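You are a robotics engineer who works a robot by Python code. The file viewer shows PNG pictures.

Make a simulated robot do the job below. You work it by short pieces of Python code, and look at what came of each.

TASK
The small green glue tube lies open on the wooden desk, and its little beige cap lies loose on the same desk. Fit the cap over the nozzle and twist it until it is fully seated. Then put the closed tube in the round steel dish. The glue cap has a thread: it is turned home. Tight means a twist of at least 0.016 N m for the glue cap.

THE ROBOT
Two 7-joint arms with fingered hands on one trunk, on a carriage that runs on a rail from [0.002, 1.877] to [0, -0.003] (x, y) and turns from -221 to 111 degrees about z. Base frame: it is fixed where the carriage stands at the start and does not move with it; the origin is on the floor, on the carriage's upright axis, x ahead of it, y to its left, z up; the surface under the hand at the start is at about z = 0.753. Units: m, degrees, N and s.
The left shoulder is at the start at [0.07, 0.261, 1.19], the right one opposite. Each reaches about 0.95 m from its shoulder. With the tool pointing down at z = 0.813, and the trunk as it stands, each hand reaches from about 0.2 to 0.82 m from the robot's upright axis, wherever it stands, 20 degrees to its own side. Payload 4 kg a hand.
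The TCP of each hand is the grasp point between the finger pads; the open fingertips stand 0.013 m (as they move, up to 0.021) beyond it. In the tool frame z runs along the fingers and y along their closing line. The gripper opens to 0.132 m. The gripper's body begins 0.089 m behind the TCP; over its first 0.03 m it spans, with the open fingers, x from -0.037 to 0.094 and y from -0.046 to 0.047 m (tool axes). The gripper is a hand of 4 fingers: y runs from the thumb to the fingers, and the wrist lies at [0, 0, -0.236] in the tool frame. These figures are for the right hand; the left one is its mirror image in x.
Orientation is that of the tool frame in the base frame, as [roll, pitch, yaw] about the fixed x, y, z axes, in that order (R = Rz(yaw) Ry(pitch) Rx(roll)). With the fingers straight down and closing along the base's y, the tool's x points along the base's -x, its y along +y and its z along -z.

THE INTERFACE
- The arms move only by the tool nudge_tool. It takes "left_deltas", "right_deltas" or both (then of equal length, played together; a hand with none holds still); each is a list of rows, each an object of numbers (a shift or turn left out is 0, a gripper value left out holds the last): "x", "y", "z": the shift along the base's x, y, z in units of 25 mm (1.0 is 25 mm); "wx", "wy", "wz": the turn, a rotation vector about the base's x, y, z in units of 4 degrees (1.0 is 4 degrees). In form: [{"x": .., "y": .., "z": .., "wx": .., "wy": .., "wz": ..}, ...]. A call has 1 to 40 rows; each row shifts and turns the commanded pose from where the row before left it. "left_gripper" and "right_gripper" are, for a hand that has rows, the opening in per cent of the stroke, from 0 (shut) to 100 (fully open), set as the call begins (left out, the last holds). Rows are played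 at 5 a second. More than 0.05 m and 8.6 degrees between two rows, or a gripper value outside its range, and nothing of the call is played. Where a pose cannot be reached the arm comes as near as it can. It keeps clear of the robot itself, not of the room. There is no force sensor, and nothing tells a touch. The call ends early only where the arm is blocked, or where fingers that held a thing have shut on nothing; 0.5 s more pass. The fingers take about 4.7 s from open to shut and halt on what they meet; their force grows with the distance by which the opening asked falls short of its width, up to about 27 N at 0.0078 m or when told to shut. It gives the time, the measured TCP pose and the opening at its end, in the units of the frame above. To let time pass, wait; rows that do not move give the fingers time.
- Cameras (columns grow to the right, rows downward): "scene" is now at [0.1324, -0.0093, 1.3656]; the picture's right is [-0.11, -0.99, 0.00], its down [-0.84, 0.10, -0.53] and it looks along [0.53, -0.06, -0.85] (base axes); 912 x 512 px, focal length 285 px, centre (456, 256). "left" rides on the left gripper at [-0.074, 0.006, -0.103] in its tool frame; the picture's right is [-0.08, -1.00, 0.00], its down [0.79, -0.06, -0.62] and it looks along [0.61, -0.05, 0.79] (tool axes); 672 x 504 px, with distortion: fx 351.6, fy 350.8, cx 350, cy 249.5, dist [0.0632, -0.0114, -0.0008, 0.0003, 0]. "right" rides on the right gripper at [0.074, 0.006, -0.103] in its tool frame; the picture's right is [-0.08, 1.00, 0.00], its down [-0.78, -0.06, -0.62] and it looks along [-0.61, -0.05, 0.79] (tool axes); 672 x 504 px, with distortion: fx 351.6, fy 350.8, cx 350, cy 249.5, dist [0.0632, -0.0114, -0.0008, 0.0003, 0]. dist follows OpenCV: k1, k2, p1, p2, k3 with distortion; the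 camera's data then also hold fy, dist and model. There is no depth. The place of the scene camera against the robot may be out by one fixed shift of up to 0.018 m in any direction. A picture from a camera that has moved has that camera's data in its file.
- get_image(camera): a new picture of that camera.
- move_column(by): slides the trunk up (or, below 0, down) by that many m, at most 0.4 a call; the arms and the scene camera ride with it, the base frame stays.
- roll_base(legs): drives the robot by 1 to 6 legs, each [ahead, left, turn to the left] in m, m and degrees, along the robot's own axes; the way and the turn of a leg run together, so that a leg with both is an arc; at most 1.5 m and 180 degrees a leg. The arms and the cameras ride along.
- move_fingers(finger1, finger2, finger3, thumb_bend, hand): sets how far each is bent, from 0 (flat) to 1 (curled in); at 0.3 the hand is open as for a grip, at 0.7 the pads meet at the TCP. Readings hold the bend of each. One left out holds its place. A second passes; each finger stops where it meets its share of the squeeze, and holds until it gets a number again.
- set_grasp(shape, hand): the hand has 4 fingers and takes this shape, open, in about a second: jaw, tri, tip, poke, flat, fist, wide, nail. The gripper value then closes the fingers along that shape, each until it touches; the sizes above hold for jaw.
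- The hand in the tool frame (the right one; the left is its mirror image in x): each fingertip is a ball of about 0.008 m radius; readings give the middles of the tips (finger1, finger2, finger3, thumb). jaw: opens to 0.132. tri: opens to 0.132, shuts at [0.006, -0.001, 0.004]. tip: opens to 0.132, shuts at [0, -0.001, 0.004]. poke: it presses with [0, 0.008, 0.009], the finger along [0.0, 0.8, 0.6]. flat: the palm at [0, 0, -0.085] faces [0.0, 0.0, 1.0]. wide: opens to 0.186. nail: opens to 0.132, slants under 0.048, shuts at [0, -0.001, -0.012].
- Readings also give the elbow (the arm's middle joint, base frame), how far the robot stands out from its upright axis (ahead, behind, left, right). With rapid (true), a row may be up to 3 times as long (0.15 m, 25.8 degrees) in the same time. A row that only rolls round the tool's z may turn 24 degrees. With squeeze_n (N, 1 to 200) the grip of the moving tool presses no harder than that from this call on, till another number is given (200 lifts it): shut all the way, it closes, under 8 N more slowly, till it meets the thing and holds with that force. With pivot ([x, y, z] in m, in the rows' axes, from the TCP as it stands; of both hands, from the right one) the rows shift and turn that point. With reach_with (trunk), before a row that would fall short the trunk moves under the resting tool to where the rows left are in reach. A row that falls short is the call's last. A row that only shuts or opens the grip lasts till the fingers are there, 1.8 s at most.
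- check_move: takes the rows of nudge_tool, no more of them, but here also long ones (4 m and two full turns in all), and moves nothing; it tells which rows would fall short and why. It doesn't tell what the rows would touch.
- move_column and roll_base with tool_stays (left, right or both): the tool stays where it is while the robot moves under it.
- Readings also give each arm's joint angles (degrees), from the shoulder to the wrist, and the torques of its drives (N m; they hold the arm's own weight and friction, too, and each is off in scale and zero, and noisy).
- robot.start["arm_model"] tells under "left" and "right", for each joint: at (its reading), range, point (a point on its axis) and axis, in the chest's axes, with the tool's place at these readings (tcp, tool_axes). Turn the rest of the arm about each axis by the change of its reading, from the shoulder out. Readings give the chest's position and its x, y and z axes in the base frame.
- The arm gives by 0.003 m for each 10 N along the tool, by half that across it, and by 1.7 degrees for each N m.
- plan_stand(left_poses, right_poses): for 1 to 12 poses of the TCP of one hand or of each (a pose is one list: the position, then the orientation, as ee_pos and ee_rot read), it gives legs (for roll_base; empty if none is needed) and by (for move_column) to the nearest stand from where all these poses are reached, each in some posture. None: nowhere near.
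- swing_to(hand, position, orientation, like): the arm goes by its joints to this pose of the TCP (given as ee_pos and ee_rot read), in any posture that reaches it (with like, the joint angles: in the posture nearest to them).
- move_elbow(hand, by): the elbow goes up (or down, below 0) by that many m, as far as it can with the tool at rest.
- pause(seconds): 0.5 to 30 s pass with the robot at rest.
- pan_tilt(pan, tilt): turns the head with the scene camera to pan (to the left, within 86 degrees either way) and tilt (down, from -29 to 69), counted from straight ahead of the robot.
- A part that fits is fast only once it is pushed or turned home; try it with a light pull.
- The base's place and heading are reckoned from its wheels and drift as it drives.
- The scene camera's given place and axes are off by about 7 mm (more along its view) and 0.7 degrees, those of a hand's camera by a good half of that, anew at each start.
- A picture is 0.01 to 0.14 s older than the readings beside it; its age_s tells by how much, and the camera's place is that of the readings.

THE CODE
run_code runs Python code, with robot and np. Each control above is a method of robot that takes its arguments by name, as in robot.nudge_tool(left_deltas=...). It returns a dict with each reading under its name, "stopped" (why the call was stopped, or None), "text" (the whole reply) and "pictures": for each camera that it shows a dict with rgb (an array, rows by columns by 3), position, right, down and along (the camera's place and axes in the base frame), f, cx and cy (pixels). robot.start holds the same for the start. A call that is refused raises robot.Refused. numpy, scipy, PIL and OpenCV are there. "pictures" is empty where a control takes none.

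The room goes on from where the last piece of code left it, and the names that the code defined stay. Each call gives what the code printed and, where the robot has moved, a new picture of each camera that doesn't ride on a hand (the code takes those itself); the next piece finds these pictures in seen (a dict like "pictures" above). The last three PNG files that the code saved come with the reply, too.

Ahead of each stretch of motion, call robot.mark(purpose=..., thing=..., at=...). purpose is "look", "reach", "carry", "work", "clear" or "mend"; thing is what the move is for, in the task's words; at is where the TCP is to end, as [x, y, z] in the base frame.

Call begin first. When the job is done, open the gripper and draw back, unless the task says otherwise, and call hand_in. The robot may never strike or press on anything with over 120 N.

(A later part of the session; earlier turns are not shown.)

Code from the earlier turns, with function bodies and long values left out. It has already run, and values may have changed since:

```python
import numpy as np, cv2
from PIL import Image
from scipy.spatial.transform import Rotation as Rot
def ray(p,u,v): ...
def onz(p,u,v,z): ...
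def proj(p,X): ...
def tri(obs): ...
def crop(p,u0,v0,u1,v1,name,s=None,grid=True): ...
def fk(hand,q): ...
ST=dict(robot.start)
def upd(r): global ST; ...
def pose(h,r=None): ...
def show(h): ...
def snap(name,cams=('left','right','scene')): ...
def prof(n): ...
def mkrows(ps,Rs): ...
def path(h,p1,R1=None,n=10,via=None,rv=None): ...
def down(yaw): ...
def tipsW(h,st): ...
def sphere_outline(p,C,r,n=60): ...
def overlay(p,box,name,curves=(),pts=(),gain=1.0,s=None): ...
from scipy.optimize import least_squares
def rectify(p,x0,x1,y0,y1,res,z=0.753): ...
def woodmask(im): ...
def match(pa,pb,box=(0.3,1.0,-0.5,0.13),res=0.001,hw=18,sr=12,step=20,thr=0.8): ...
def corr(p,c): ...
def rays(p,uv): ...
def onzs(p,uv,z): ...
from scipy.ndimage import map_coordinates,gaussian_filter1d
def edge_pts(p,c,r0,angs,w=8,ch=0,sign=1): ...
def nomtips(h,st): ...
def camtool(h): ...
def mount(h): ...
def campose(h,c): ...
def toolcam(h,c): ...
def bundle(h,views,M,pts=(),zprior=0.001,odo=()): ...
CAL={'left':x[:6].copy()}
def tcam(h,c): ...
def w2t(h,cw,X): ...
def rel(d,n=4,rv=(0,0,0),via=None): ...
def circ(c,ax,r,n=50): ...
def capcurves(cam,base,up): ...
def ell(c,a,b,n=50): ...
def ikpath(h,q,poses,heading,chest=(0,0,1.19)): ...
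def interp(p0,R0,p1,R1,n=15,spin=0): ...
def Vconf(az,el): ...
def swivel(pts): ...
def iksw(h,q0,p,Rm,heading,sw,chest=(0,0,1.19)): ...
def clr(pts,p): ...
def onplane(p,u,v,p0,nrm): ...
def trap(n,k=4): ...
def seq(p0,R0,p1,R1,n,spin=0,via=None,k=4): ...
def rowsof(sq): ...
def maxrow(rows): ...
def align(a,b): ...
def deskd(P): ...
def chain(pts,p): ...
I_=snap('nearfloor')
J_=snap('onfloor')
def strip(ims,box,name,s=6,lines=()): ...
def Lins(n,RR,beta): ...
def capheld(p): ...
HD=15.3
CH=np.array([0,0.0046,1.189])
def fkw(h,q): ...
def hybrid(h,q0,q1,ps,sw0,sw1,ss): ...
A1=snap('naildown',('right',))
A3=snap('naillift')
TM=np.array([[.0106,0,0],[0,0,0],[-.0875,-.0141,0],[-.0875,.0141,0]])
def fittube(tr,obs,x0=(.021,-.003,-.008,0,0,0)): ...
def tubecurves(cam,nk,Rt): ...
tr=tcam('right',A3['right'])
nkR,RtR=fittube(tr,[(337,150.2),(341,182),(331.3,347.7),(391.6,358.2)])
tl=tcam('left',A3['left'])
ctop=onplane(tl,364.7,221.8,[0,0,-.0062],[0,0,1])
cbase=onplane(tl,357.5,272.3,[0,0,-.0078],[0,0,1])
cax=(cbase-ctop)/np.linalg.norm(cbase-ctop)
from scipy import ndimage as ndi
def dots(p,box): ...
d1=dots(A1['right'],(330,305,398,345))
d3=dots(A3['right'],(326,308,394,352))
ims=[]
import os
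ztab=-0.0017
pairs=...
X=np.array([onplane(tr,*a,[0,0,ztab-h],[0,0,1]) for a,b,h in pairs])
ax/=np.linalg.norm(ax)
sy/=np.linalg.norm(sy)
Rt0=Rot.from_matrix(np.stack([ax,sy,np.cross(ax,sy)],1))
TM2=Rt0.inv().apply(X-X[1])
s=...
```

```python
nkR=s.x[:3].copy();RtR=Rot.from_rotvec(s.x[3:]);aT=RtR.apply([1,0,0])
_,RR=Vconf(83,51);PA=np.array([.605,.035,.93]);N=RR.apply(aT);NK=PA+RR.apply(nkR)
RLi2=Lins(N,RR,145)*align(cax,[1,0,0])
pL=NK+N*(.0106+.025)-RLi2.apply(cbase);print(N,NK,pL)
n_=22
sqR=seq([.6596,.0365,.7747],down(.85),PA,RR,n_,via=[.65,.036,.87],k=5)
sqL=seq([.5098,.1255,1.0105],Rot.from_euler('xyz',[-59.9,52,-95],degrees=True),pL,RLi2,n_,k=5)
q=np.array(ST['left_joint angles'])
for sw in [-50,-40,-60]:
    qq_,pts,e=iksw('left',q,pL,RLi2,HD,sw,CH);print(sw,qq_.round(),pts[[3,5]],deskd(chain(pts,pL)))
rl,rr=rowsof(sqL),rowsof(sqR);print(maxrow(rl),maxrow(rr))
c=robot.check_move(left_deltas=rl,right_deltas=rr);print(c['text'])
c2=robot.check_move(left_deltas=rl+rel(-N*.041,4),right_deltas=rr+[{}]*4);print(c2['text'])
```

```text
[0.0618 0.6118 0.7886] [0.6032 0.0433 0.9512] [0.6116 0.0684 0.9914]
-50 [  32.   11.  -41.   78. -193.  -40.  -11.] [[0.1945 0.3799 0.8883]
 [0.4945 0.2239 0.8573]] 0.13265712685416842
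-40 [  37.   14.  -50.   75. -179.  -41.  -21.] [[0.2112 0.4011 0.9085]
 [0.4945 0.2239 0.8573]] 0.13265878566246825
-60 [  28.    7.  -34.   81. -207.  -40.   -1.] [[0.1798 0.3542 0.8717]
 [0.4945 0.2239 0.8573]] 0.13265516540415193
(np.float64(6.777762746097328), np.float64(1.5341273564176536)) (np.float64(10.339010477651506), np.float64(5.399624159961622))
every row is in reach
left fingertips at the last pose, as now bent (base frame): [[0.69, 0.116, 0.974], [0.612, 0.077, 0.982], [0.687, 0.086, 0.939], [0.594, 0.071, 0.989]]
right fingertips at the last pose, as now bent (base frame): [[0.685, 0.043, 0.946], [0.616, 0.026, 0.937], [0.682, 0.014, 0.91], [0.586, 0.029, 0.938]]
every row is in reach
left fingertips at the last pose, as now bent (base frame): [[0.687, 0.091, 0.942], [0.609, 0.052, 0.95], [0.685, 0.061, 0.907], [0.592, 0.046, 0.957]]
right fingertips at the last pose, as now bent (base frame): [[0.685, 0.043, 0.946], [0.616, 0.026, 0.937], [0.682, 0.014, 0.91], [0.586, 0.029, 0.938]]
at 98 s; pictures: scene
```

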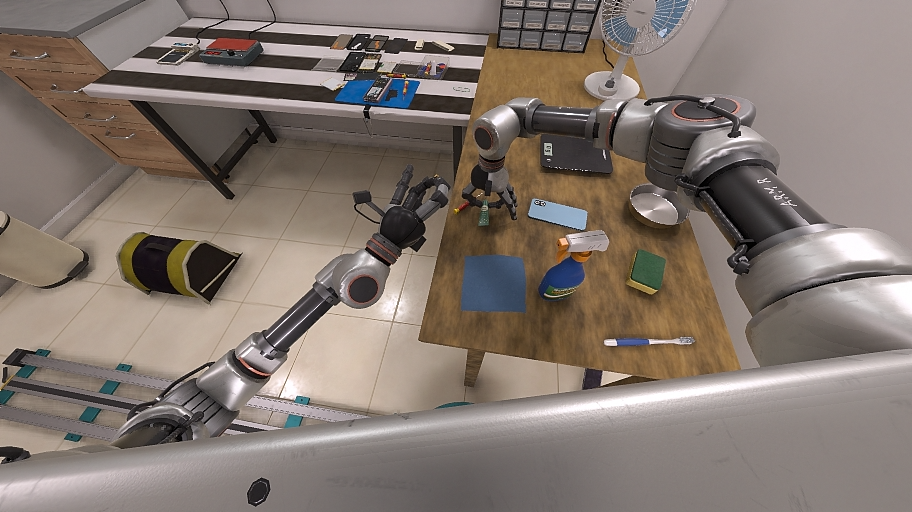

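```python
robot.mark(purpose='carry',thing='beige cap and green glue tube',at=[float(v) for v in pL])
r=upd(robot.nudge_tool(left_deltas=rl,right_deltas=rr));show('left');show('right')
B1=snap('prefit');print(capheld(B1['left']))
cl=corr(B1['left'],CAL['left']);cr=corr(B1['right'],CAL['right'])
def t2w(h,cw,X,vec=False):
    tc=tcam(h,cw);d=np.array(X)-(0 if vec else tc['position'])
    return (0 if vec else cw['position'])+sum(np.multiply.outer(d@tc[k],cw[k]) for k in ['right','down','along'])
def Rw(h,cw): return Rot.from_matrix(t2w(h,cw,np.eye(3),True).T)
def both(cam,cl,cr): return tubecurves(cam,t2w('right',cr,nkR),Rw('right',cr)*RtR)+capcurves(cam,t2w('left',cl,cbase),-t2w('left',cl,cax,True))
Image.fromarray(np.hstack([cl['rgb'],cr['rgb']])).save('c.png')
overlay(cl,(280,205,440,420),'a.png',both(cl,cl,cr),gain=1.3,s=5)
overlay(cr,(250,0,430,230),'b.png',both(cr,cl,cr),gain=1.3,s=5)
```

```text
left t 102.9 stopped None [0.6102, 0.0672, 0.9906] [-32.3, 47.9, -93.7] open 0.0015 
 q [51.7, 17.2, -76.8, 67.9, -143.7, -50.4, -41.0] tau [19.52, -1.88, 8.1, 4.68, 1.26, -0.37, -0.01] elbow [0.2585, 0.4309, 0.9676] 
 tips [[-0.0225, 0.0912, -0.0027], [0.0002, 0.0073, -0.0113], [0.0236, 0.0911, -0.0036], [-0.0003, -0.0128, -0.0128]] [0.12, 0.75, 0.13, 0.89]
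right t 102.9 stopped None [0.6043, 0.0357, 0.93] [-179.4, -50.9, 82.4] open 0.011 
 q [70.5, 54.3, -85.9, 97.2, -70.1, 36.2, -132.8] tau [18.64, 3.97, 10.28, 0.63, 1.1, -0.65, -0.01] elbow [0.4314, -0.44, 1.1131] 
 tips [[0.0231, 0.0788, 0.0031], [-0.0001, 0.0122, -0.0114], [-0.0233, 0.0788, 0.0032], [-0.0005, -0.0181, -0.0127]] [0.25, 0.73, 0.26, 0.54]
(np.True_, array([114.3951,  92.6173,  59.6296]), np.float64(0.0201))
at 103 s; pictures: scene, c.png, a.png, b.png
```

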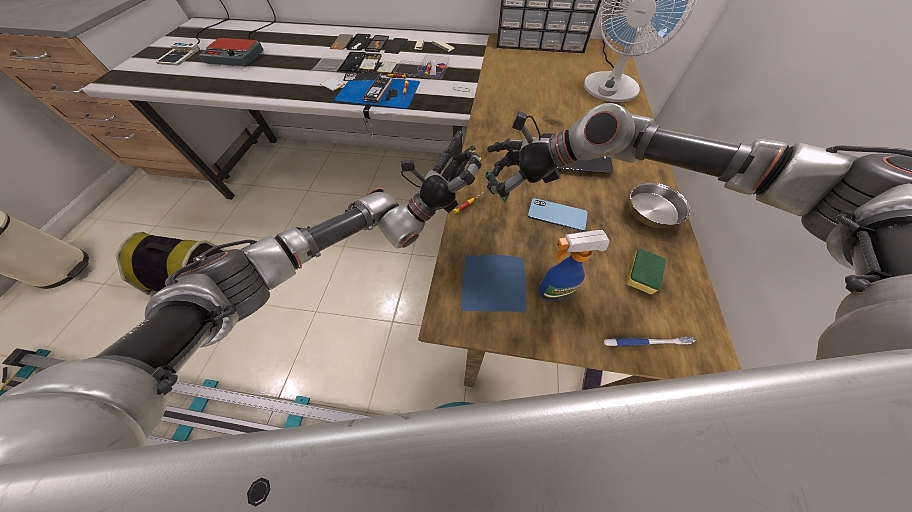

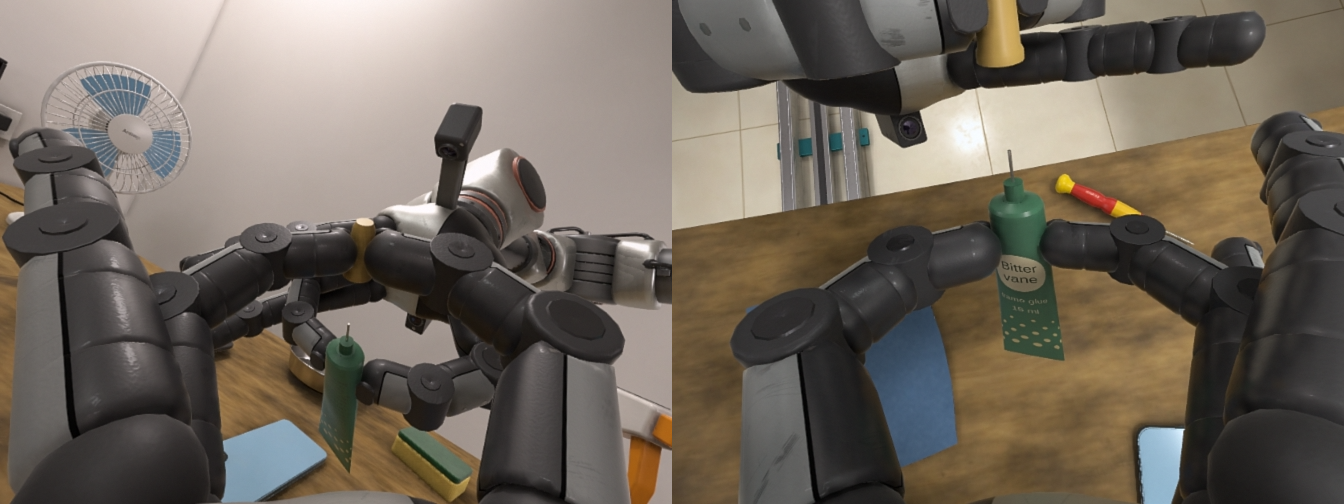

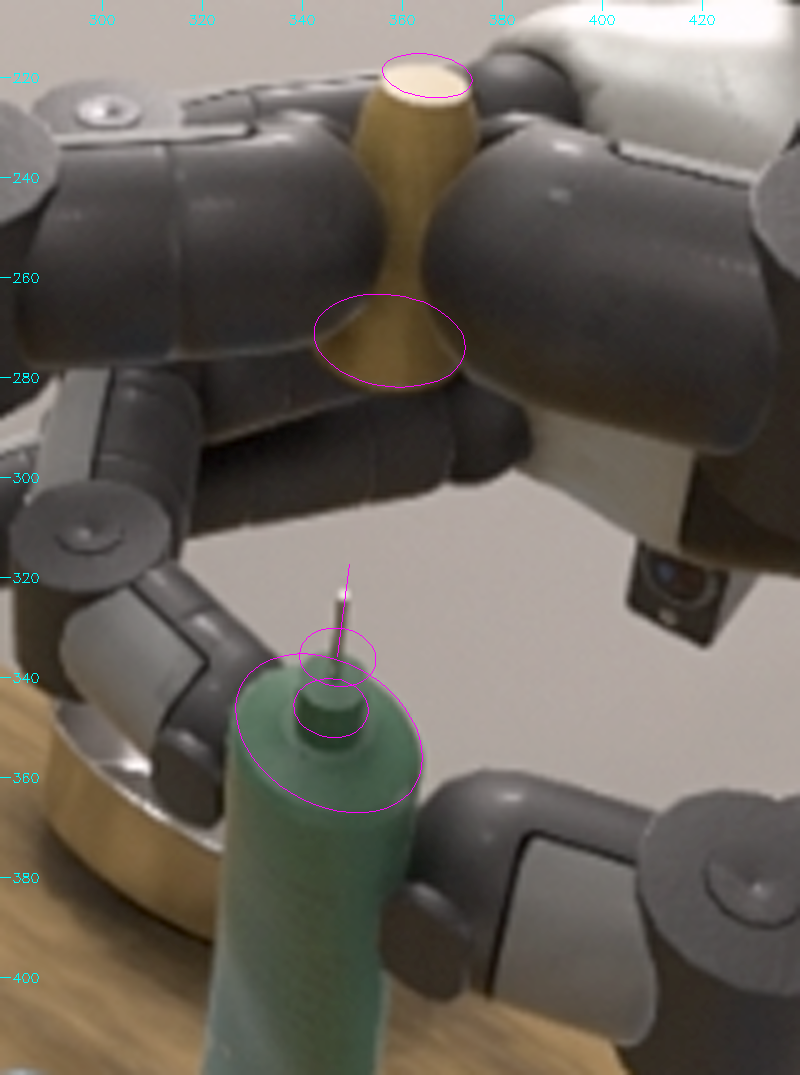

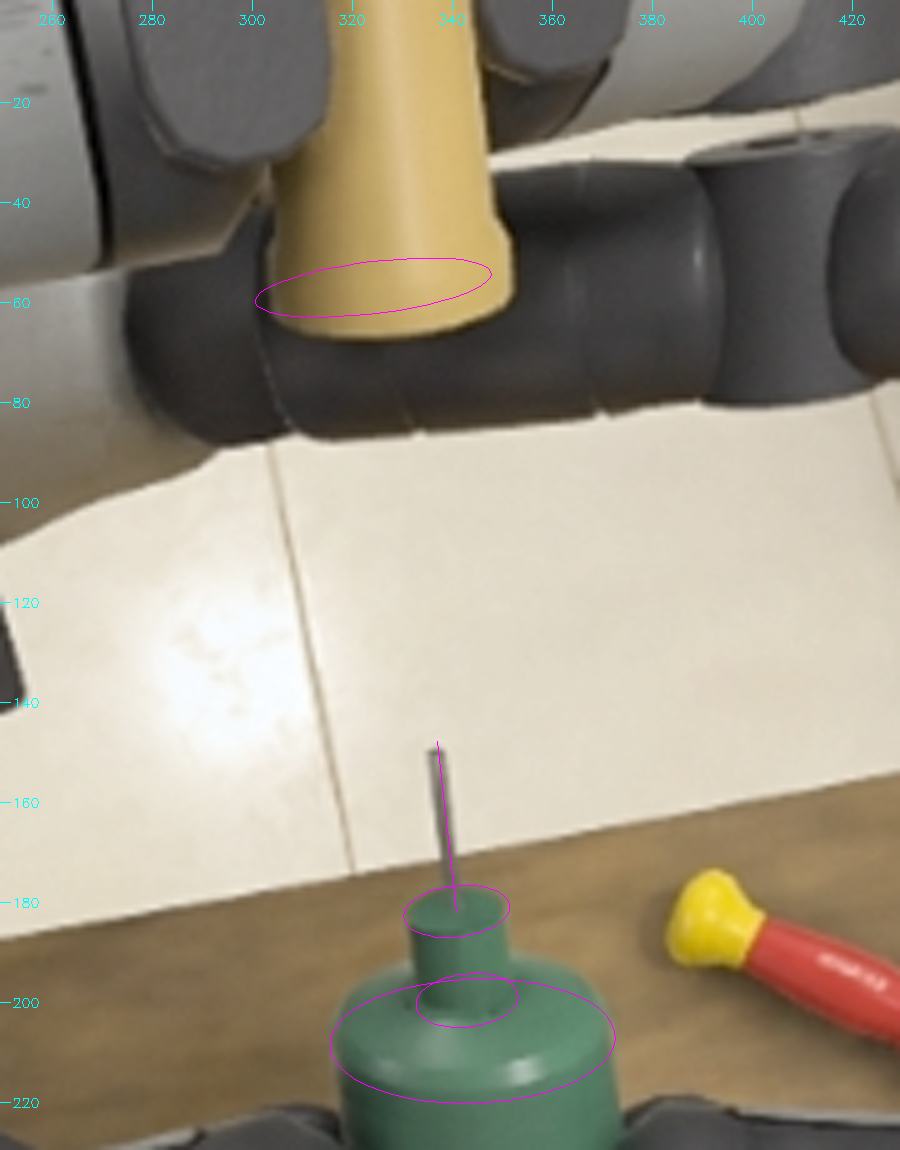

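```python
def multi(items,name,gain=1.3):
    ims=[]
    for it in items:
        p,box,s=it[:3];overlay(p,box,'/tmp/t_.png',curves=(it[3] if len(it)>3 else ()),gain=gain,s=s);ims.append(np.array(Image.open('/tmp/t_.png')))
    os.remove('/tmp/t_.png')
    H=max(i.shape[0] for i in ims)
    Image.fromarray(np.hstack([np.pad(i,((0,H-i.shape[0]),(0,6),(0,0))) for i in ims])).save(name)
multi([(cl,(322,312,372,372),12),(cl,(310,420,365,480),10),(cl,(430,132,468,168),10)],'a.png')
multi([(cr,(320,140,365,210),11),(cr,(322,335,400,368),9)],'b.png')
print(proj(cl,cr['position']))
```

```text
[[447.2312 161.3629]]
at 103 s; pictures: a.png, b.png
```

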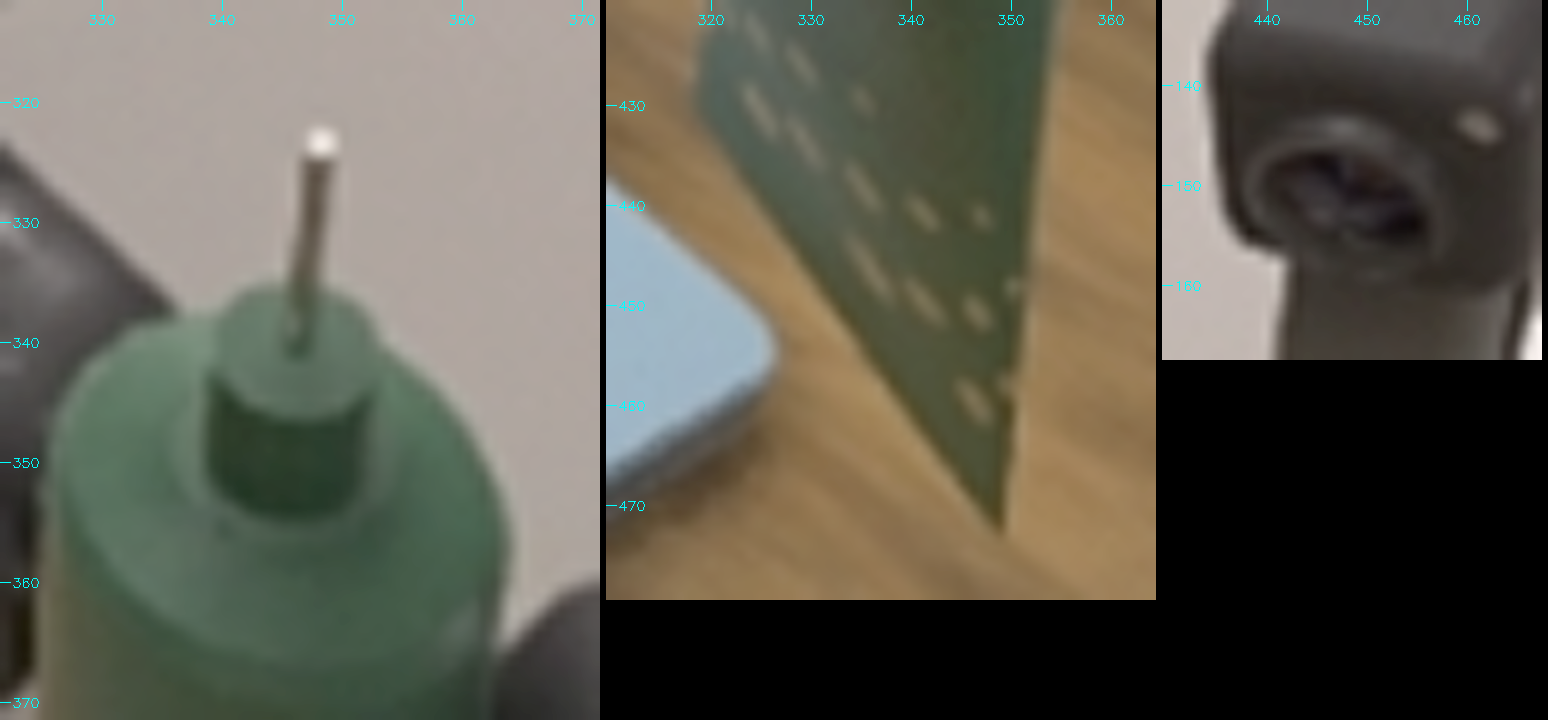

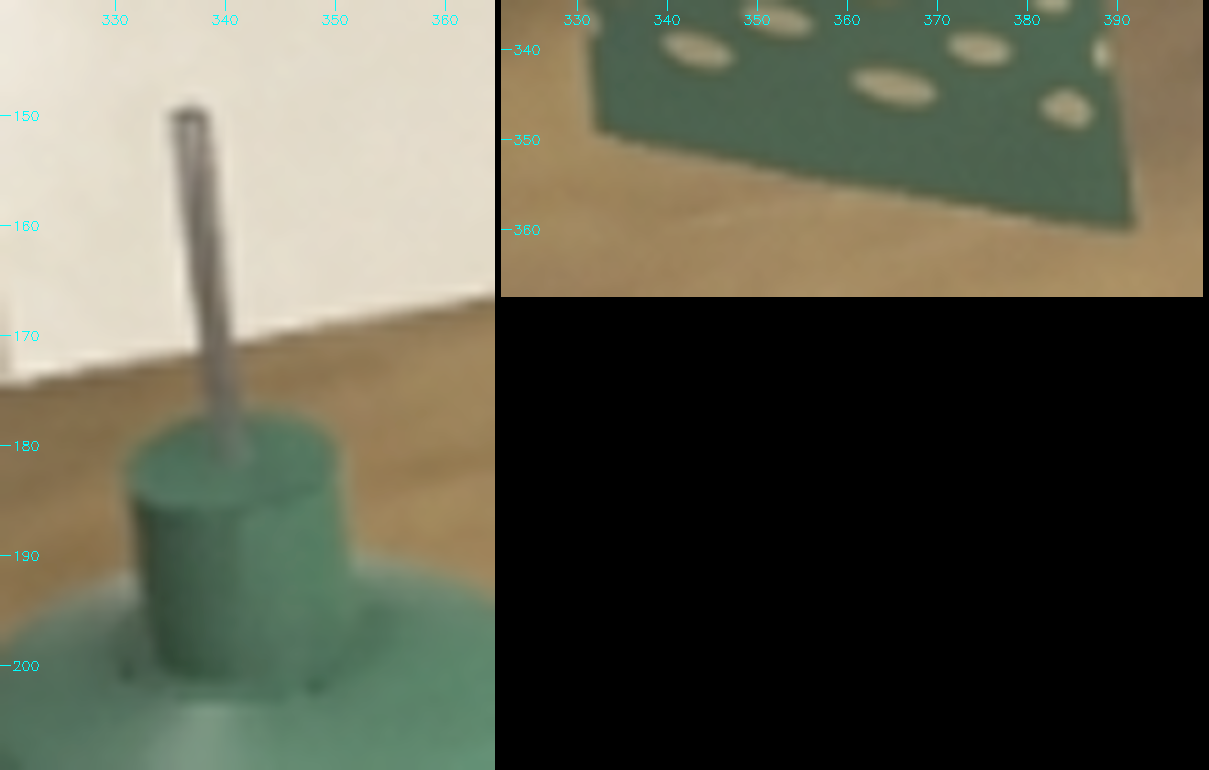

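```python
HK=np.array([0,1.4,3.0,10,17.5,19.5,21.8])*1e-3;RK=np.array([5.55,5.55,5.0,4.55,4.15,3.85,3.0])*1e-3
def capsd(cam,base,up,pts,HK_=None,RK_=None):
    HK_=HK if HK_ is None else HK_;RK_=RK if RK_ is None else RK_
    C=[proj(cam,circ(base+up*h,up,r,49)) for h,r in zip(HK_,RK_)]
    th=np.linspace(0,2*np.pi,360,endpoint=False);D=np.stack([np.cos(th),np.sin(th)])
    sup=np.array([(c@D).max(0) for c in C]);pd=pts@D
    return np.min([(pd-np.maximum(sup[i],sup[i+1])).max(1) for i in range(len(C)-1)],0)
def capedges(p,box,keep=None,step=10):
    u0,v0,u1,v1=box;s=6;im=cv2.resize(p['rgb'][v0:v1,u0:u1].astype(np.float32),None,fx=s,fy=s,interpolation=cv2.INTER_CUBIC)
    im=cv2.GaussianBlur(im,(0,0),2.5)
    m=((im[...,0]>1.45*im[...,2])&(im[...,0]>1.08*im[...,1])).astype(np.uint8)
    c=max(cv2.findContours(m,cv2.RETR_EXTERNAL,cv2.CHAIN_APPROX_NONE)[0],key=cv2.contourArea)[:,0].astype(float)
    c=gaussian_filter1d(c,6,axis=0,mode='wrap');t=np.roll(c,-5,0)-np.roll(c,5,0);nr=np.stack([-t[:,1],t[:,0]],1);nr/=np.linalg.norm(nr,axis=1)[:,None]
    out=[];rs=np.arange(-12,12.1,.5)
    for q,nn in list(zip(c,nr))[::step]:
        if min(q)<14 or q[0]>m.shape[1]-15 or q[1]>m.shape[0]-15: continue
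        v=np.stack([map_coordinates(im[...,k],[q[1]+rs*nn[1],q[0]+rs*nn[0]],order=1) for k in range(3)],1)
        g=np.linalg.norm(gaussian_filter1d(v,3,axis=0,order=1,mode='nearest'),axis=1);e=q+rs[g.argmax()]*nn
        out.append((e+.5)/s-.5+[u0,v0])
    out=np.array(out)
    return out if keep is None else out[[keep(u,v) for u,v in out]]
def sph(a0,x):
    e1=np.cross(a0,[.3,.5,.8]);e1/=np.linalg.norm(e1);e2=np.cross(a0,e1);a=a0+e1*x[0]+e2*x[1];return a/np.linalg.norm(a)
# profile from the two pictures on the floor (known height)
ef=[capedges(I_['left'],(330,185,375,258)),capedges(J_['left'],(332,211,378,288))];ef=[e[capsd(tl,np.array([.0105,0,z]),np.array([-1,0,.07]),e)<4] for e,z in zip(ef,[.0084,-.0081])]
def f(x):
    H=HK+np.r_[0,x[:6]];Rr_=RK+x[6:13];r=[x[:6]/.001,x[6:13]/.0005]
    for k,z in enumerate([.0084,-.0081]):
        y=x[13+5*k:18+5*k];r+=[capsd(tl,np.array([.0105,0,z])+y[:3],np.array([-1,y[3],.07+y[4]])/1.0025,ef[k],H,Rr_)/.3,[y[2]/.0005,y[4]/.01]]
    return np.concatenate(r)
s=least_squares(f,np.zeros(23),x_scale=.001,loss='soft_l1');HK=HK+np.r_[0,s.x[:6]];RK=RK+s.x[6:13];print(HK*1e3,RK*1e3,np.sqrt(np.mean(s.fun**2)))
def capcurves(cam,base,up): return [proj(cam,circ(np.array(base)+np.array(up)*HK[i],up,RK[i])) for i in [0,-1]]
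def stereo(sn,tubeL,tubeR,eL,eR,cb0,ca0,capprior=(.002,.1),tubeprior=(.002,.05),nk0=None,Rt0=None,verbose=True):
    # everything in the right tool's frame
    nk0=nkR if nk0 is None else nk0;Rt0=RtR if Rt0 is None else Rt0
    cl=corr(sn['left'],CAL['left']);cr=corr(sn['right'],CAL['right']);tr=tcam('right',cr)
    c0=dict(cl);c0['position']=w2t('right',cr,cl['position']);Ri=Rw('right',cr).inv()
    for k in ['right','down','along']: c0[k]=Ri.apply(cl[k])
    def un(x):
        c=corr(c0,x[:6]);cb=cb0+x[12:15];ca=sph(ca0,x[15:17])
        return c,nk0+x[6:9],Rot.from_rotvec(x[9:12])*Rt0,cb,ca,t2w('left',c,cb),-t2w('left',c,ca,True)
    def f(x):
        c,nk,Rt,cb,ca,B,U=un(x);T=TM*(1+x[18]);T[0,0]+=x[17];X=nk+Rt.apply(T)
        r=[x[:3]/.0018,x[3:6]/np.radians(.25),x[6:9]/tubeprior[0],x[9:12]/tubeprior[1],x[12:15]/capprior[0],x[15:17]/capprior[1],[x[17]/.0005,x[18]/.005]]
        for cam,ob in [(c,tubeL),(tr,tubeR)]:
            for i,uv in ob.items(): r.append((proj(cam,X[i])[0]-uv)/(.3 if i<2 else .8))
        for cam,e in [(c,eL),(tr,eR)]:
            if len(e):
                d=capsd(cam,B,U,e)/.5;r.append(np.sign(d)*np.sqrt(np.log1p(d*d)))
        return np.concatenate(r)
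    s=least_squares(f,np.zeros(19),x_scale=.001);c,nk,Rt,cb,ca,B,U=un(s.x);a=Rt.apply([1,0,0])
    if verbose:
        print('cam corr mm',s.x[:3]*1e3,np.degrees(s.x[3:6]),'len',s.x[17:],'rms',np.sqrt(np.mean(s.fun**2)))
        print('neck',nk,'tube rpy',Rt.as_euler('xyz',degrees=True),'| cap in left',cb,ca)
        d=B-nk;print('mouth above neck top mm',d@a*1e3,'lateral mm',(d-a*(d@a))*1e3,'tilt deg',np.degrees(np.cross(a,U)))
    return dict(c=c,tr=tr,nk=nk,Rt=Rt,a=a,cb=cb,ca=ca,B=B,U=U,RR=Rw('right',cr),cr=cr)
keepL=lambda u,v:(v<234 and v>223) or v>277
eL=capedges(cl,(336,210,384,290),keepL);eR=capedges(cr,(294,0,360,75),lambda u,v:v>44 or u>340)
Z=stereo(B1,{0:(348.2,323.3),1:(346.2,340.6),2:(349.3,473.5),3:(318.3,430)},{0:(336.7,150),1:(340.7,181.3),2:(331.4,349.3),3:(392.3,360.3)},eL,eR,cbase,cax)
def zc(Z,cam): return tubecurves(cam,Z['nk'],Z['Rt'])+capcurves(cam,Z['B'],Z['U'])
overlay(Z['c'],(310,205,400,380),'a.png',zc(Z,Z['c']),pts=eL,gain=1.3,s=6)
overlay(Z['tr'],(280,0,400,230),'b.png',zc(Z,Z['tr']),pts=eR,gain=1.3,s=5)
```

```text
[ 0.      1.0505  2.9618  9.9282 17.4992 19.2211 21.7984] [5.4262 5.4537 4.8378 4.3379 3.9075 3.8198 2.738 ] 3.090215112178446
cam corr mm [ 2.1609 -4.1957  1.4796] [-0.0533 -0.0774  0.1716] len [-0.0008 -0.0066] rms 1.1768600695292584
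neck [ 0.023  -0.0027 -0.0097] tube rpy [-15.577    1.0164  -0.8126] | cap in left [ 0.0137 -0.0023 -0.0066] [ 0.9848  0.0356 -0.1699]
mouth above neck top mm 32.264343507697745 lateral mm [-0.0508  0.6475 -3.3832] tilt deg [0.1105 5.443  1.8785]
at 103 s; pictures: a.png, b.png
```

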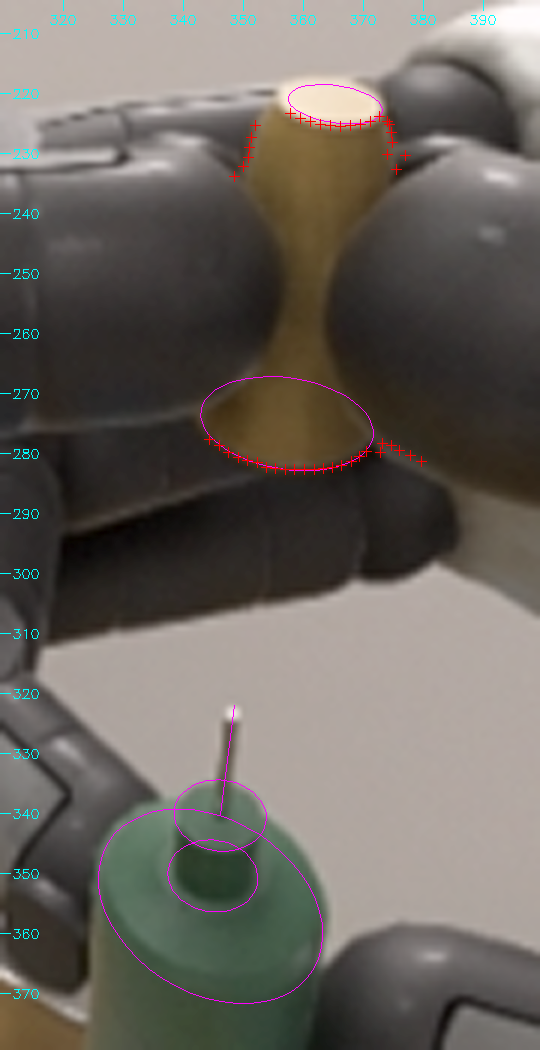

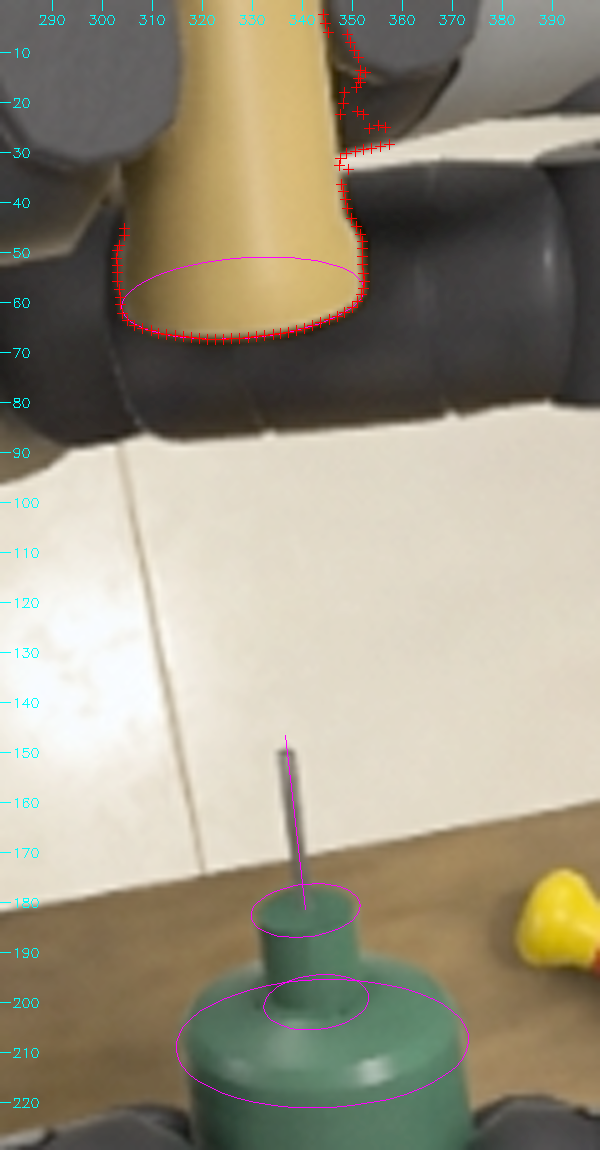

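```python
TM=np.array([[.0101,0,0],[0,0,0],[-.0877,-.0142,0],[-.0877,.0142,0]])
def tubecurves(cam,nk,Rt):
    ax,sy,sz=Rt.as_matrix().T
    return [proj(cam,np.array([nk,nk+ax*.0101])),proj(cam,circ(nk,ax,.003)),proj(cam,circ(nk-ax*.006,ax,.003)),proj(cam,ell(nk-ax*.0075,sy*.009,sz*.0072)),proj(cam,nk+Rt.apply(TM[2:]))]
def outline(cam,B,U,step=1.5):
    C=[proj(cam,circ(B+U*h,U,r,49)) for h,r in zip(HK,RK)];o=np.vstack(C).min(0)-5;s=16
    sz=((np.vstack(C).max(0)+5-o)*s).astype(int);m=np.zeros((sz[1],sz[0]),np.uint8)
    for a,b in zip(C,C[1:]): cv2.fillConvexPoly(m,cv2.convexHull(((np.vstack([a,b])-o)*s).round().astype(np.int32)),1)
    c=cv2.findContours(m,cv2.RETR_EXTERNAL,cv2.CHAIN_APPROX_NONE)[0][0][:,0].astype(float);c=gaussian_filter1d(c,4,axis=0,mode='wrap')
    t=np.roll(c,-8,0)-np.roll(c,8,0);nr=np.stack([-t[:,1],t[:,0]],1);nr/=np.linalg.norm(nr,axis=1)[:,None];k=int(step*s)
    return c[::k]/s+o,nr[::k]
def medges(cam,B,U,keep=None,w=2.0):
    c,nr=outline(cam,B,U);im=(cam['rgb']/255.)**1.5;rs=np.arange(-w-1.5,w+1.51,.1);out=[]
    for q,nn in zip(c,nr):
        if q[1]<3 or (keep and not keep(*q)): continue
        v=np.stack([map_coordinates(im[...,k],[q[1]+rs*nn[1],q[0]+rs*nn[0]],order=1) for k in range(3)],1)
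        g=np.linalg.norm(gaussian_filter1d(v,6,axis=0,order=1,mode='nearest'),axis=1);g[np.abs(rs)>w]=0;k=g.argmax()
        if abs(rs[k])<w-.15 and g[k]>.0012: out.append(q+rs[k]*nn)
    return np.array(out)
HK=np.array([0,1.4,3.0,10,17.5,19.5,21.8])*1e-3;RK=np.array([5.45,5.45,4.9,4.4,3.95,3.75,2.9])*1e-3
PS=[(np.array([.0105,.0003,.0084]),np.array([-1,-.01,.07])/1.0025),(np.array([.011,-.001,-.0081]),np.array([-1,0,.07])/1.0025)]
for it in range(3):
    cams=[tcam('left',I_['left']),tcam('left',J_['left'])];ef=[medges(c,*ps,w=2.5 if it==0 else 1.5) for c,ps in zip(cams,PS)]
    def f(x):
        H=HK+np.r_[0,x[:6]];Rr_=RK+x[6:13];r=[x[:6]/.0005,x[6:13]/.0005]
        for k,z in enumerate([.0084,-.0081]):
            y=x[13+5*k:18+5*k];U=sph(PS[k][1],y[3:]);r+=[capsd(tl,PS[k][0]+y[:3],U,ef[k],H,Rr_)/.3,[(PS[k][0][2]+y[2]-z)/.0005,(U[2]-.09)/.01]]
        return np.concatenate(r)
    s=least_squares(f,np.zeros(23),x_scale=.001,loss='soft_l1');HK=HK+np.r_[0,s.x[:6]];RK=RK+s.x[6:13]
    PS=[(PS[k][0]+s.x[13+5*k:16+5*k],sph(PS[k][1],s.x[16+5*k:18+5*k])) for k in range(2)]
print(HK*1e3,RK*1e3,np.sqrt(np.mean(s.fun**2)),PS)
overlay(cams[1],(325,205,390,290),'c.png',[outline(cams[1],*PS[1],.3)[0]],pts=ef[1],s=9)
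keepL=lambda u,v:(v<231) or (v>276.5 and u<370)
obL={0:(348.2,323.3),1:(346.2,340.6),2:(349.3,473.5),3:(318.3,430)};obR={0:(336.7,150),1:(340.7,181.3),2:(331.4,349.3),3:(392.3,360.3)}
eL=medges(tcam('left',B1['left']),cbase+[.0004,0,0],-cax,keepL)
keepR=lambda u,v:v>44 or u>340
for it in range(2):
    eR=medges(Z['tr'],Z['B'],Z['U'],keepR)
    Z=stereo(B1,obL,obR,eL,eR,cbase,cax)
    eL=medges(Z['c'],Z['B'],Z['U'],keepL,w=1.5)
def zc(Z,cam): return tubecurves(cam,Z['nk'],Z['Rt'])+[outline(cam,Z['B'],Z['U'],.3)[0]]
overlay(Z['c'],(310,205,400,380),'a.png',zc(Z,Z['c']),pts=eL,gain=1.3,s=6)
overlay(Z['tr'],(280,0,400,230),'b.png',zc(Z,Z['tr']),pts=eR,gain=1.3,s=5)
```

```text
[ 0.      1.2497  2.6992  9.9945 18.2755 20.0063 21.3522] [5.4406 5.4452 4.8922 4.3605 3.8343 3.1456 2.8904] 0.582626751514508 [(array([0.0106, 0.0003, 0.0086]), array([-0.9957, -0.0095,  0.092 ])), (array([ 0.0104, -0.0007, -0.0087]), array([-0.9961, -0.0127,  0.0877]))]
cam corr mm [ 1.6035 -2.845   3.6922] [-0.1433 -0.0811  0.1805] len [-0.0003 -0.0082] rms 0.5492739344490183
neck [ 0.0225 -0.0028 -0.0086] tube rpy [-15.5651   0.5758  -0.9282] | cap in left [ 0.0114 -0.0019 -0.0088] [ 0.9884  0.0265 -0.1496]
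mouth above neck top mm 32.422876060279386 lateral mm [-0.0207  0.6273 -3.0755] tilt deg [0.0941 4.6967 1.7963]
cam corr mm [ 1.602  -2.7498  3.69  ] [-0.1335 -0.0862  0.2   ] len [-0.0003 -0.0081] rms 0.5432487363397539
neck [ 0.0224 -0.0028 -0.0086] tube rpy [-15.5728   0.5605  -0.9397] | cap in left [ 0.0113 -0.0019 -0.0089] [ 0.988   0.0263 -0.1525]
mouth above neck top mm 32.43956156390942 lateral mm [-0.0191  0.628  -3.0033] tilt deg [0.0979 4.8441 1.8898]
at 103 s; pictures: c.png, a.png, b.png
```

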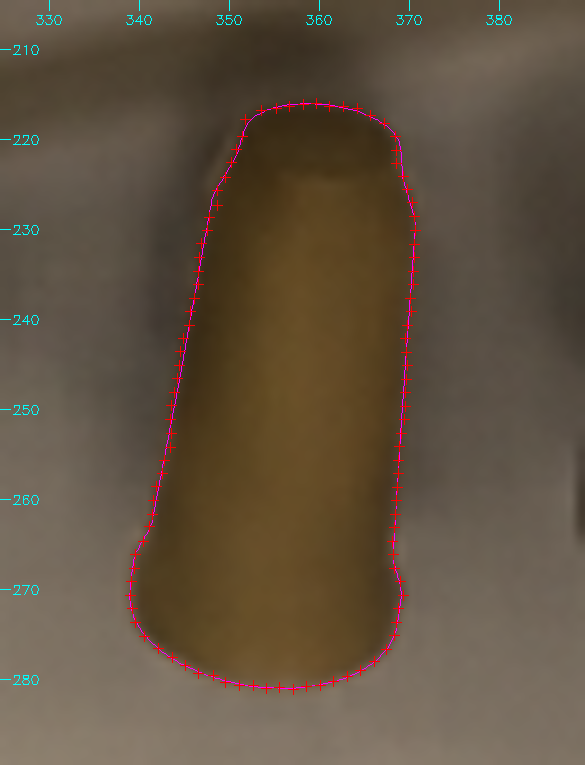

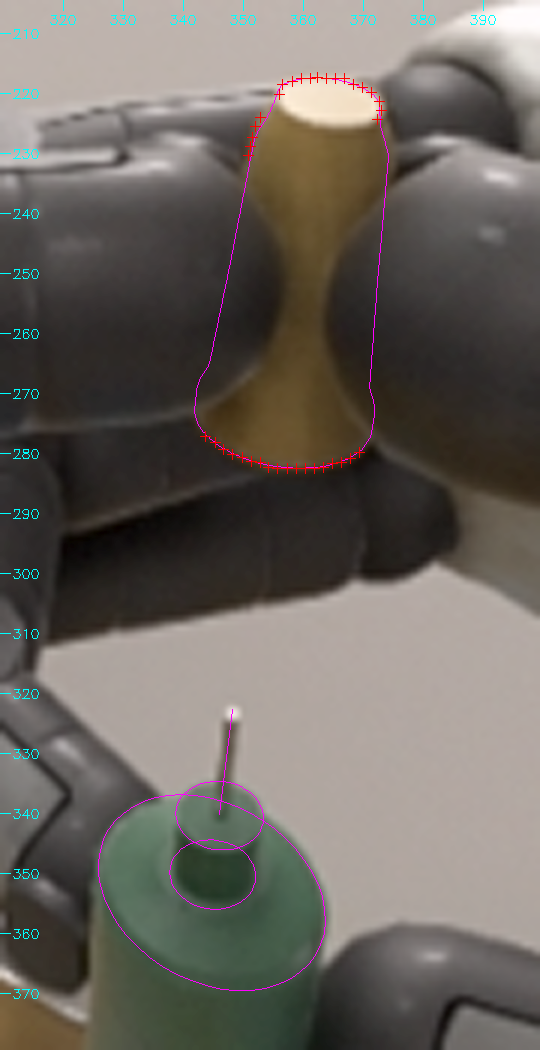

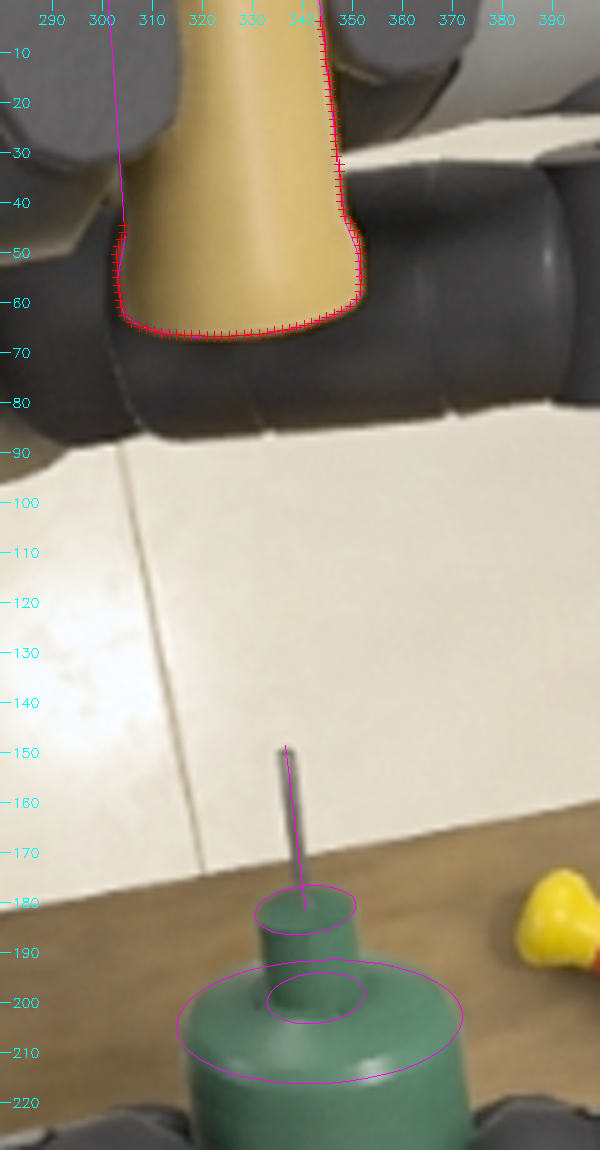

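```python
def capmove(Z,height,n,ktilt=1.0,klat=1.0,early=True):
    RRw=Z['RR'];a=Z['a'];d=Z['B']-Z['nk'];lat=d-a*(d@a)
    dl=RRw.apply(-lat*klat);da=RRw.apply(a*(height-d@a));rv=RRw.apply(align(Z['U'],a).as_rotvec())*ktilt
    off=RRw.apply(t2w('left',Z['c'],np.zeros(3))-Z['B'])
    ps=[];Rs=[]
    for s in prof(n):
        e=1-(1-s)**2 if early else s;Rm=Rot.from_rotvec(rv*e);ps.append(dl*e+da*s+Rm.apply(off));Rs.append(Rm)
    return mkrows(ps,Rs),pose('left')[0]+ps[-1]-ps[0]
rows,pe=capmove(Z,.0135,7,ktilt=.85)
robot.mark(purpose='carry',thing='beige cap',at=[float(v) for v in pe])
r=upd(robot.nudge_tool(left_deltas=rows));show('left')
B2=snap('fit1');Z1=Z
multi([(B2['left'],(320,208,390,360),7),(B2['right'],(295,50,385,215),6)],'a.png')
multi([(B2['left'],(310,400,375,470),10),(B2['right'],(322,335,400,368),9)],'b.png')
```

```text
left t 104.7 stopped None [0.6106, 0.0594, 0.9739] [-31.0, 43.6, -91.4] open 0.0015 
 q [48.3, 13.6, -75.1, 62.9, -143.7, -55.4, -42.1] tau [18.62, -2.91, 8.03, 5.03, 1.06, -0.39, -0.02] elbow [0.2548, 0.4049, 0.9478] 
 tips [[-0.0225, 0.0912, -0.0027], [0.0002, 0.0073, -0.0113], [0.0236, 0.0911, -0.0036], [-0.0003, -0.0128, -0.0128]] [0.12, 0.75, 0.13, 0.89]
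at 105 s; pictures: scene, a.png, b.png
```

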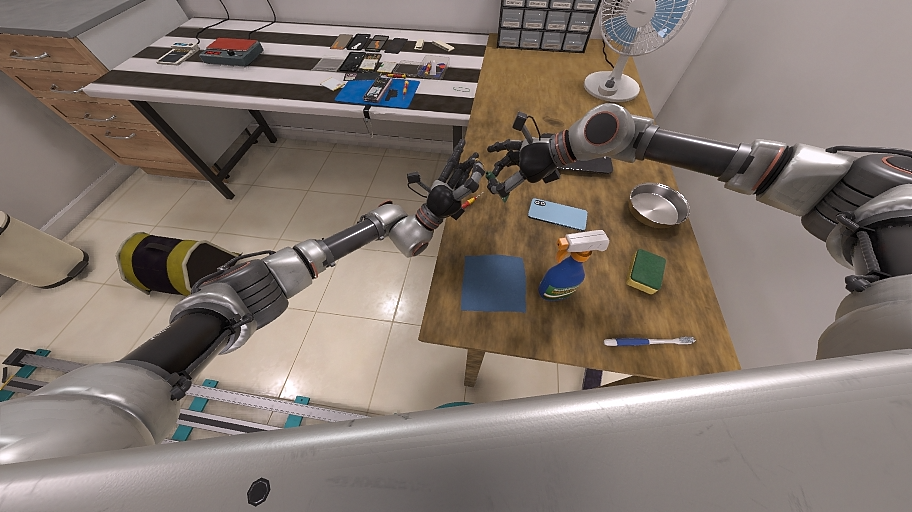

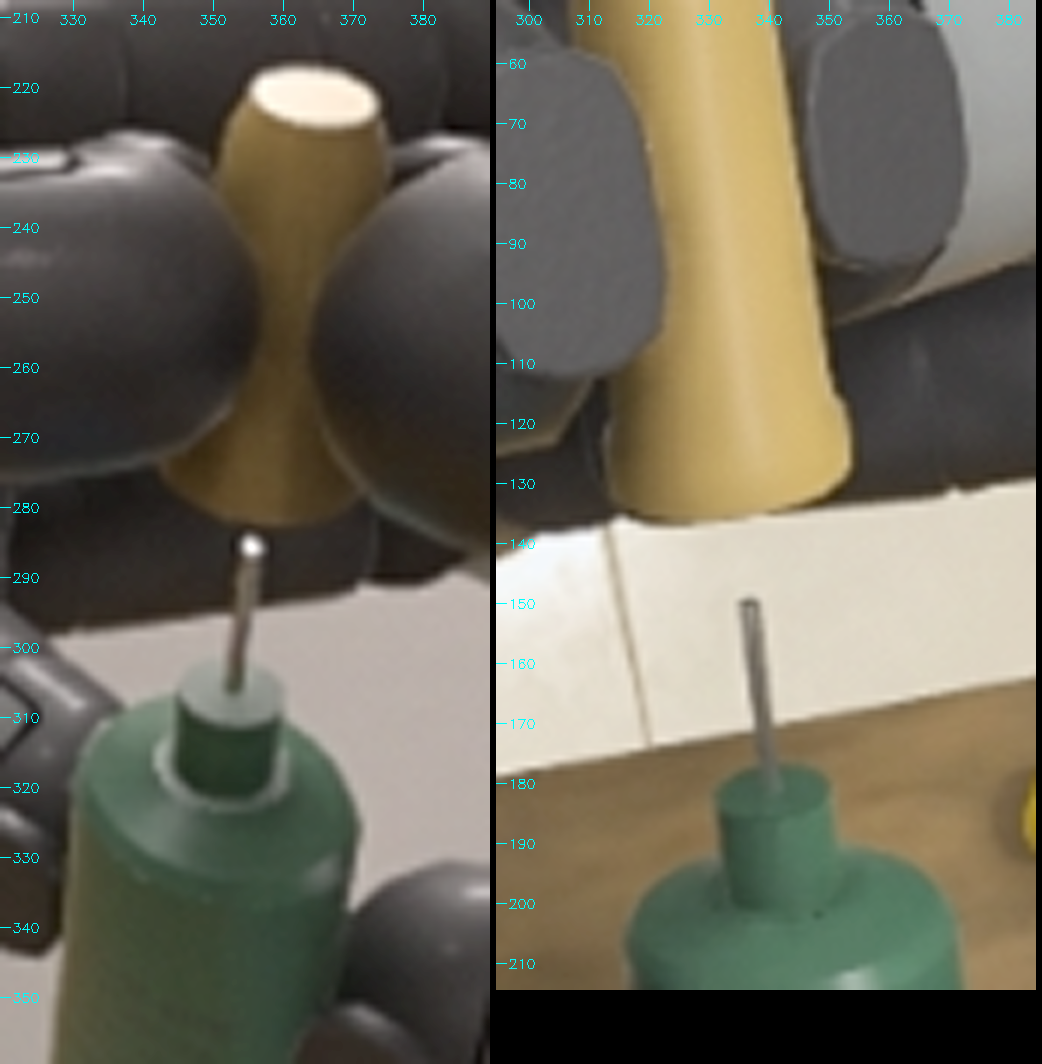

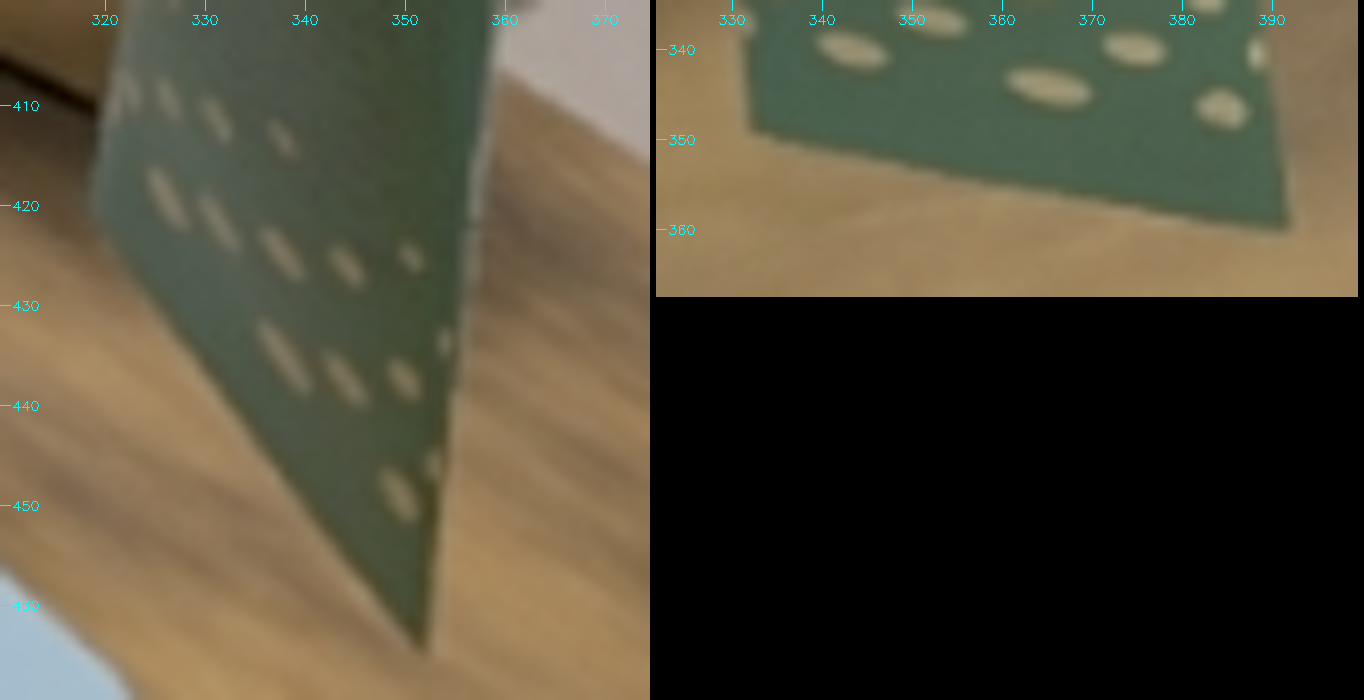

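```python
obL={0:(355.5,285.5),1:(352.6,305.8),2:(352.3,465.7),3:(318.3,420.5)}
eL=medges(tcam('left',B2['left']),Z1['cb'],-Z1['ca'],keepL)
trr=tcam('right',B2['right'])
B0=onplane(trr,333.2,127.5,Z1['nk'],[0,0,1]);U0=Z1['a']
keepR=lambda u,v:v>113 or u>335 or v<56
eR=medges(trr,B0,U0,keepR,w=3)
for it in range(2):
    Z=stereo(B2,obL,obR,eL,eR,Z1['cb'],Z1['ca'],nk0=Z1['nk'],Rt0=Z1['Rt'])
    eR=medges(Z['tr'],Z['B'],Z['U'],keepR,w=2.5)
multi([(Z['c'],(320,208,390,360),7,zc(Z,Z['c'])),(Z['tr'],(295,25,385,215),6,zc(Z,Z['tr']))],'a.png')
```

```text
cam corr mm [ 2.0018 -3.4858  3.2046] [-0.1205 -0.1755  0.3742] len [-0.0004 -0.0106] rms 0.659165012627063
neck [ 0.023  -0.0027 -0.0096] tube rpy [-15.6787   0.855   -0.9445] | cap in left [ 0.0113 -0.0017 -0.0089] [ 0.9864  0.036  -0.1606]
mouth above neck top mm 15.26117838363522 lateral mm [ 0.0073 -0.2698  0.7864] tilt deg [ 0.0177  1.2457 -0.1902]
cam corr mm [ 1.9391 -3.4206  3.1903] [-0.1194 -0.1704  0.3612] len [-0.0004 -0.0104] rms 0.6841226050405763
neck [ 0.023  -0.0027 -0.0096] tube rpy [-15.6779   0.831   -0.9442] | cap in left [ 0.0113 -0.0017 -0.0089] [ 0.9866  0.0352 -0.1591]
mouth above neck top mm 15.264892484971204 lateral mm [ 0.0068 -0.2675  0.7722] tilt deg [ 0.0163  1.1619 -0.1958]
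at 105 s; pictures: a.png
```

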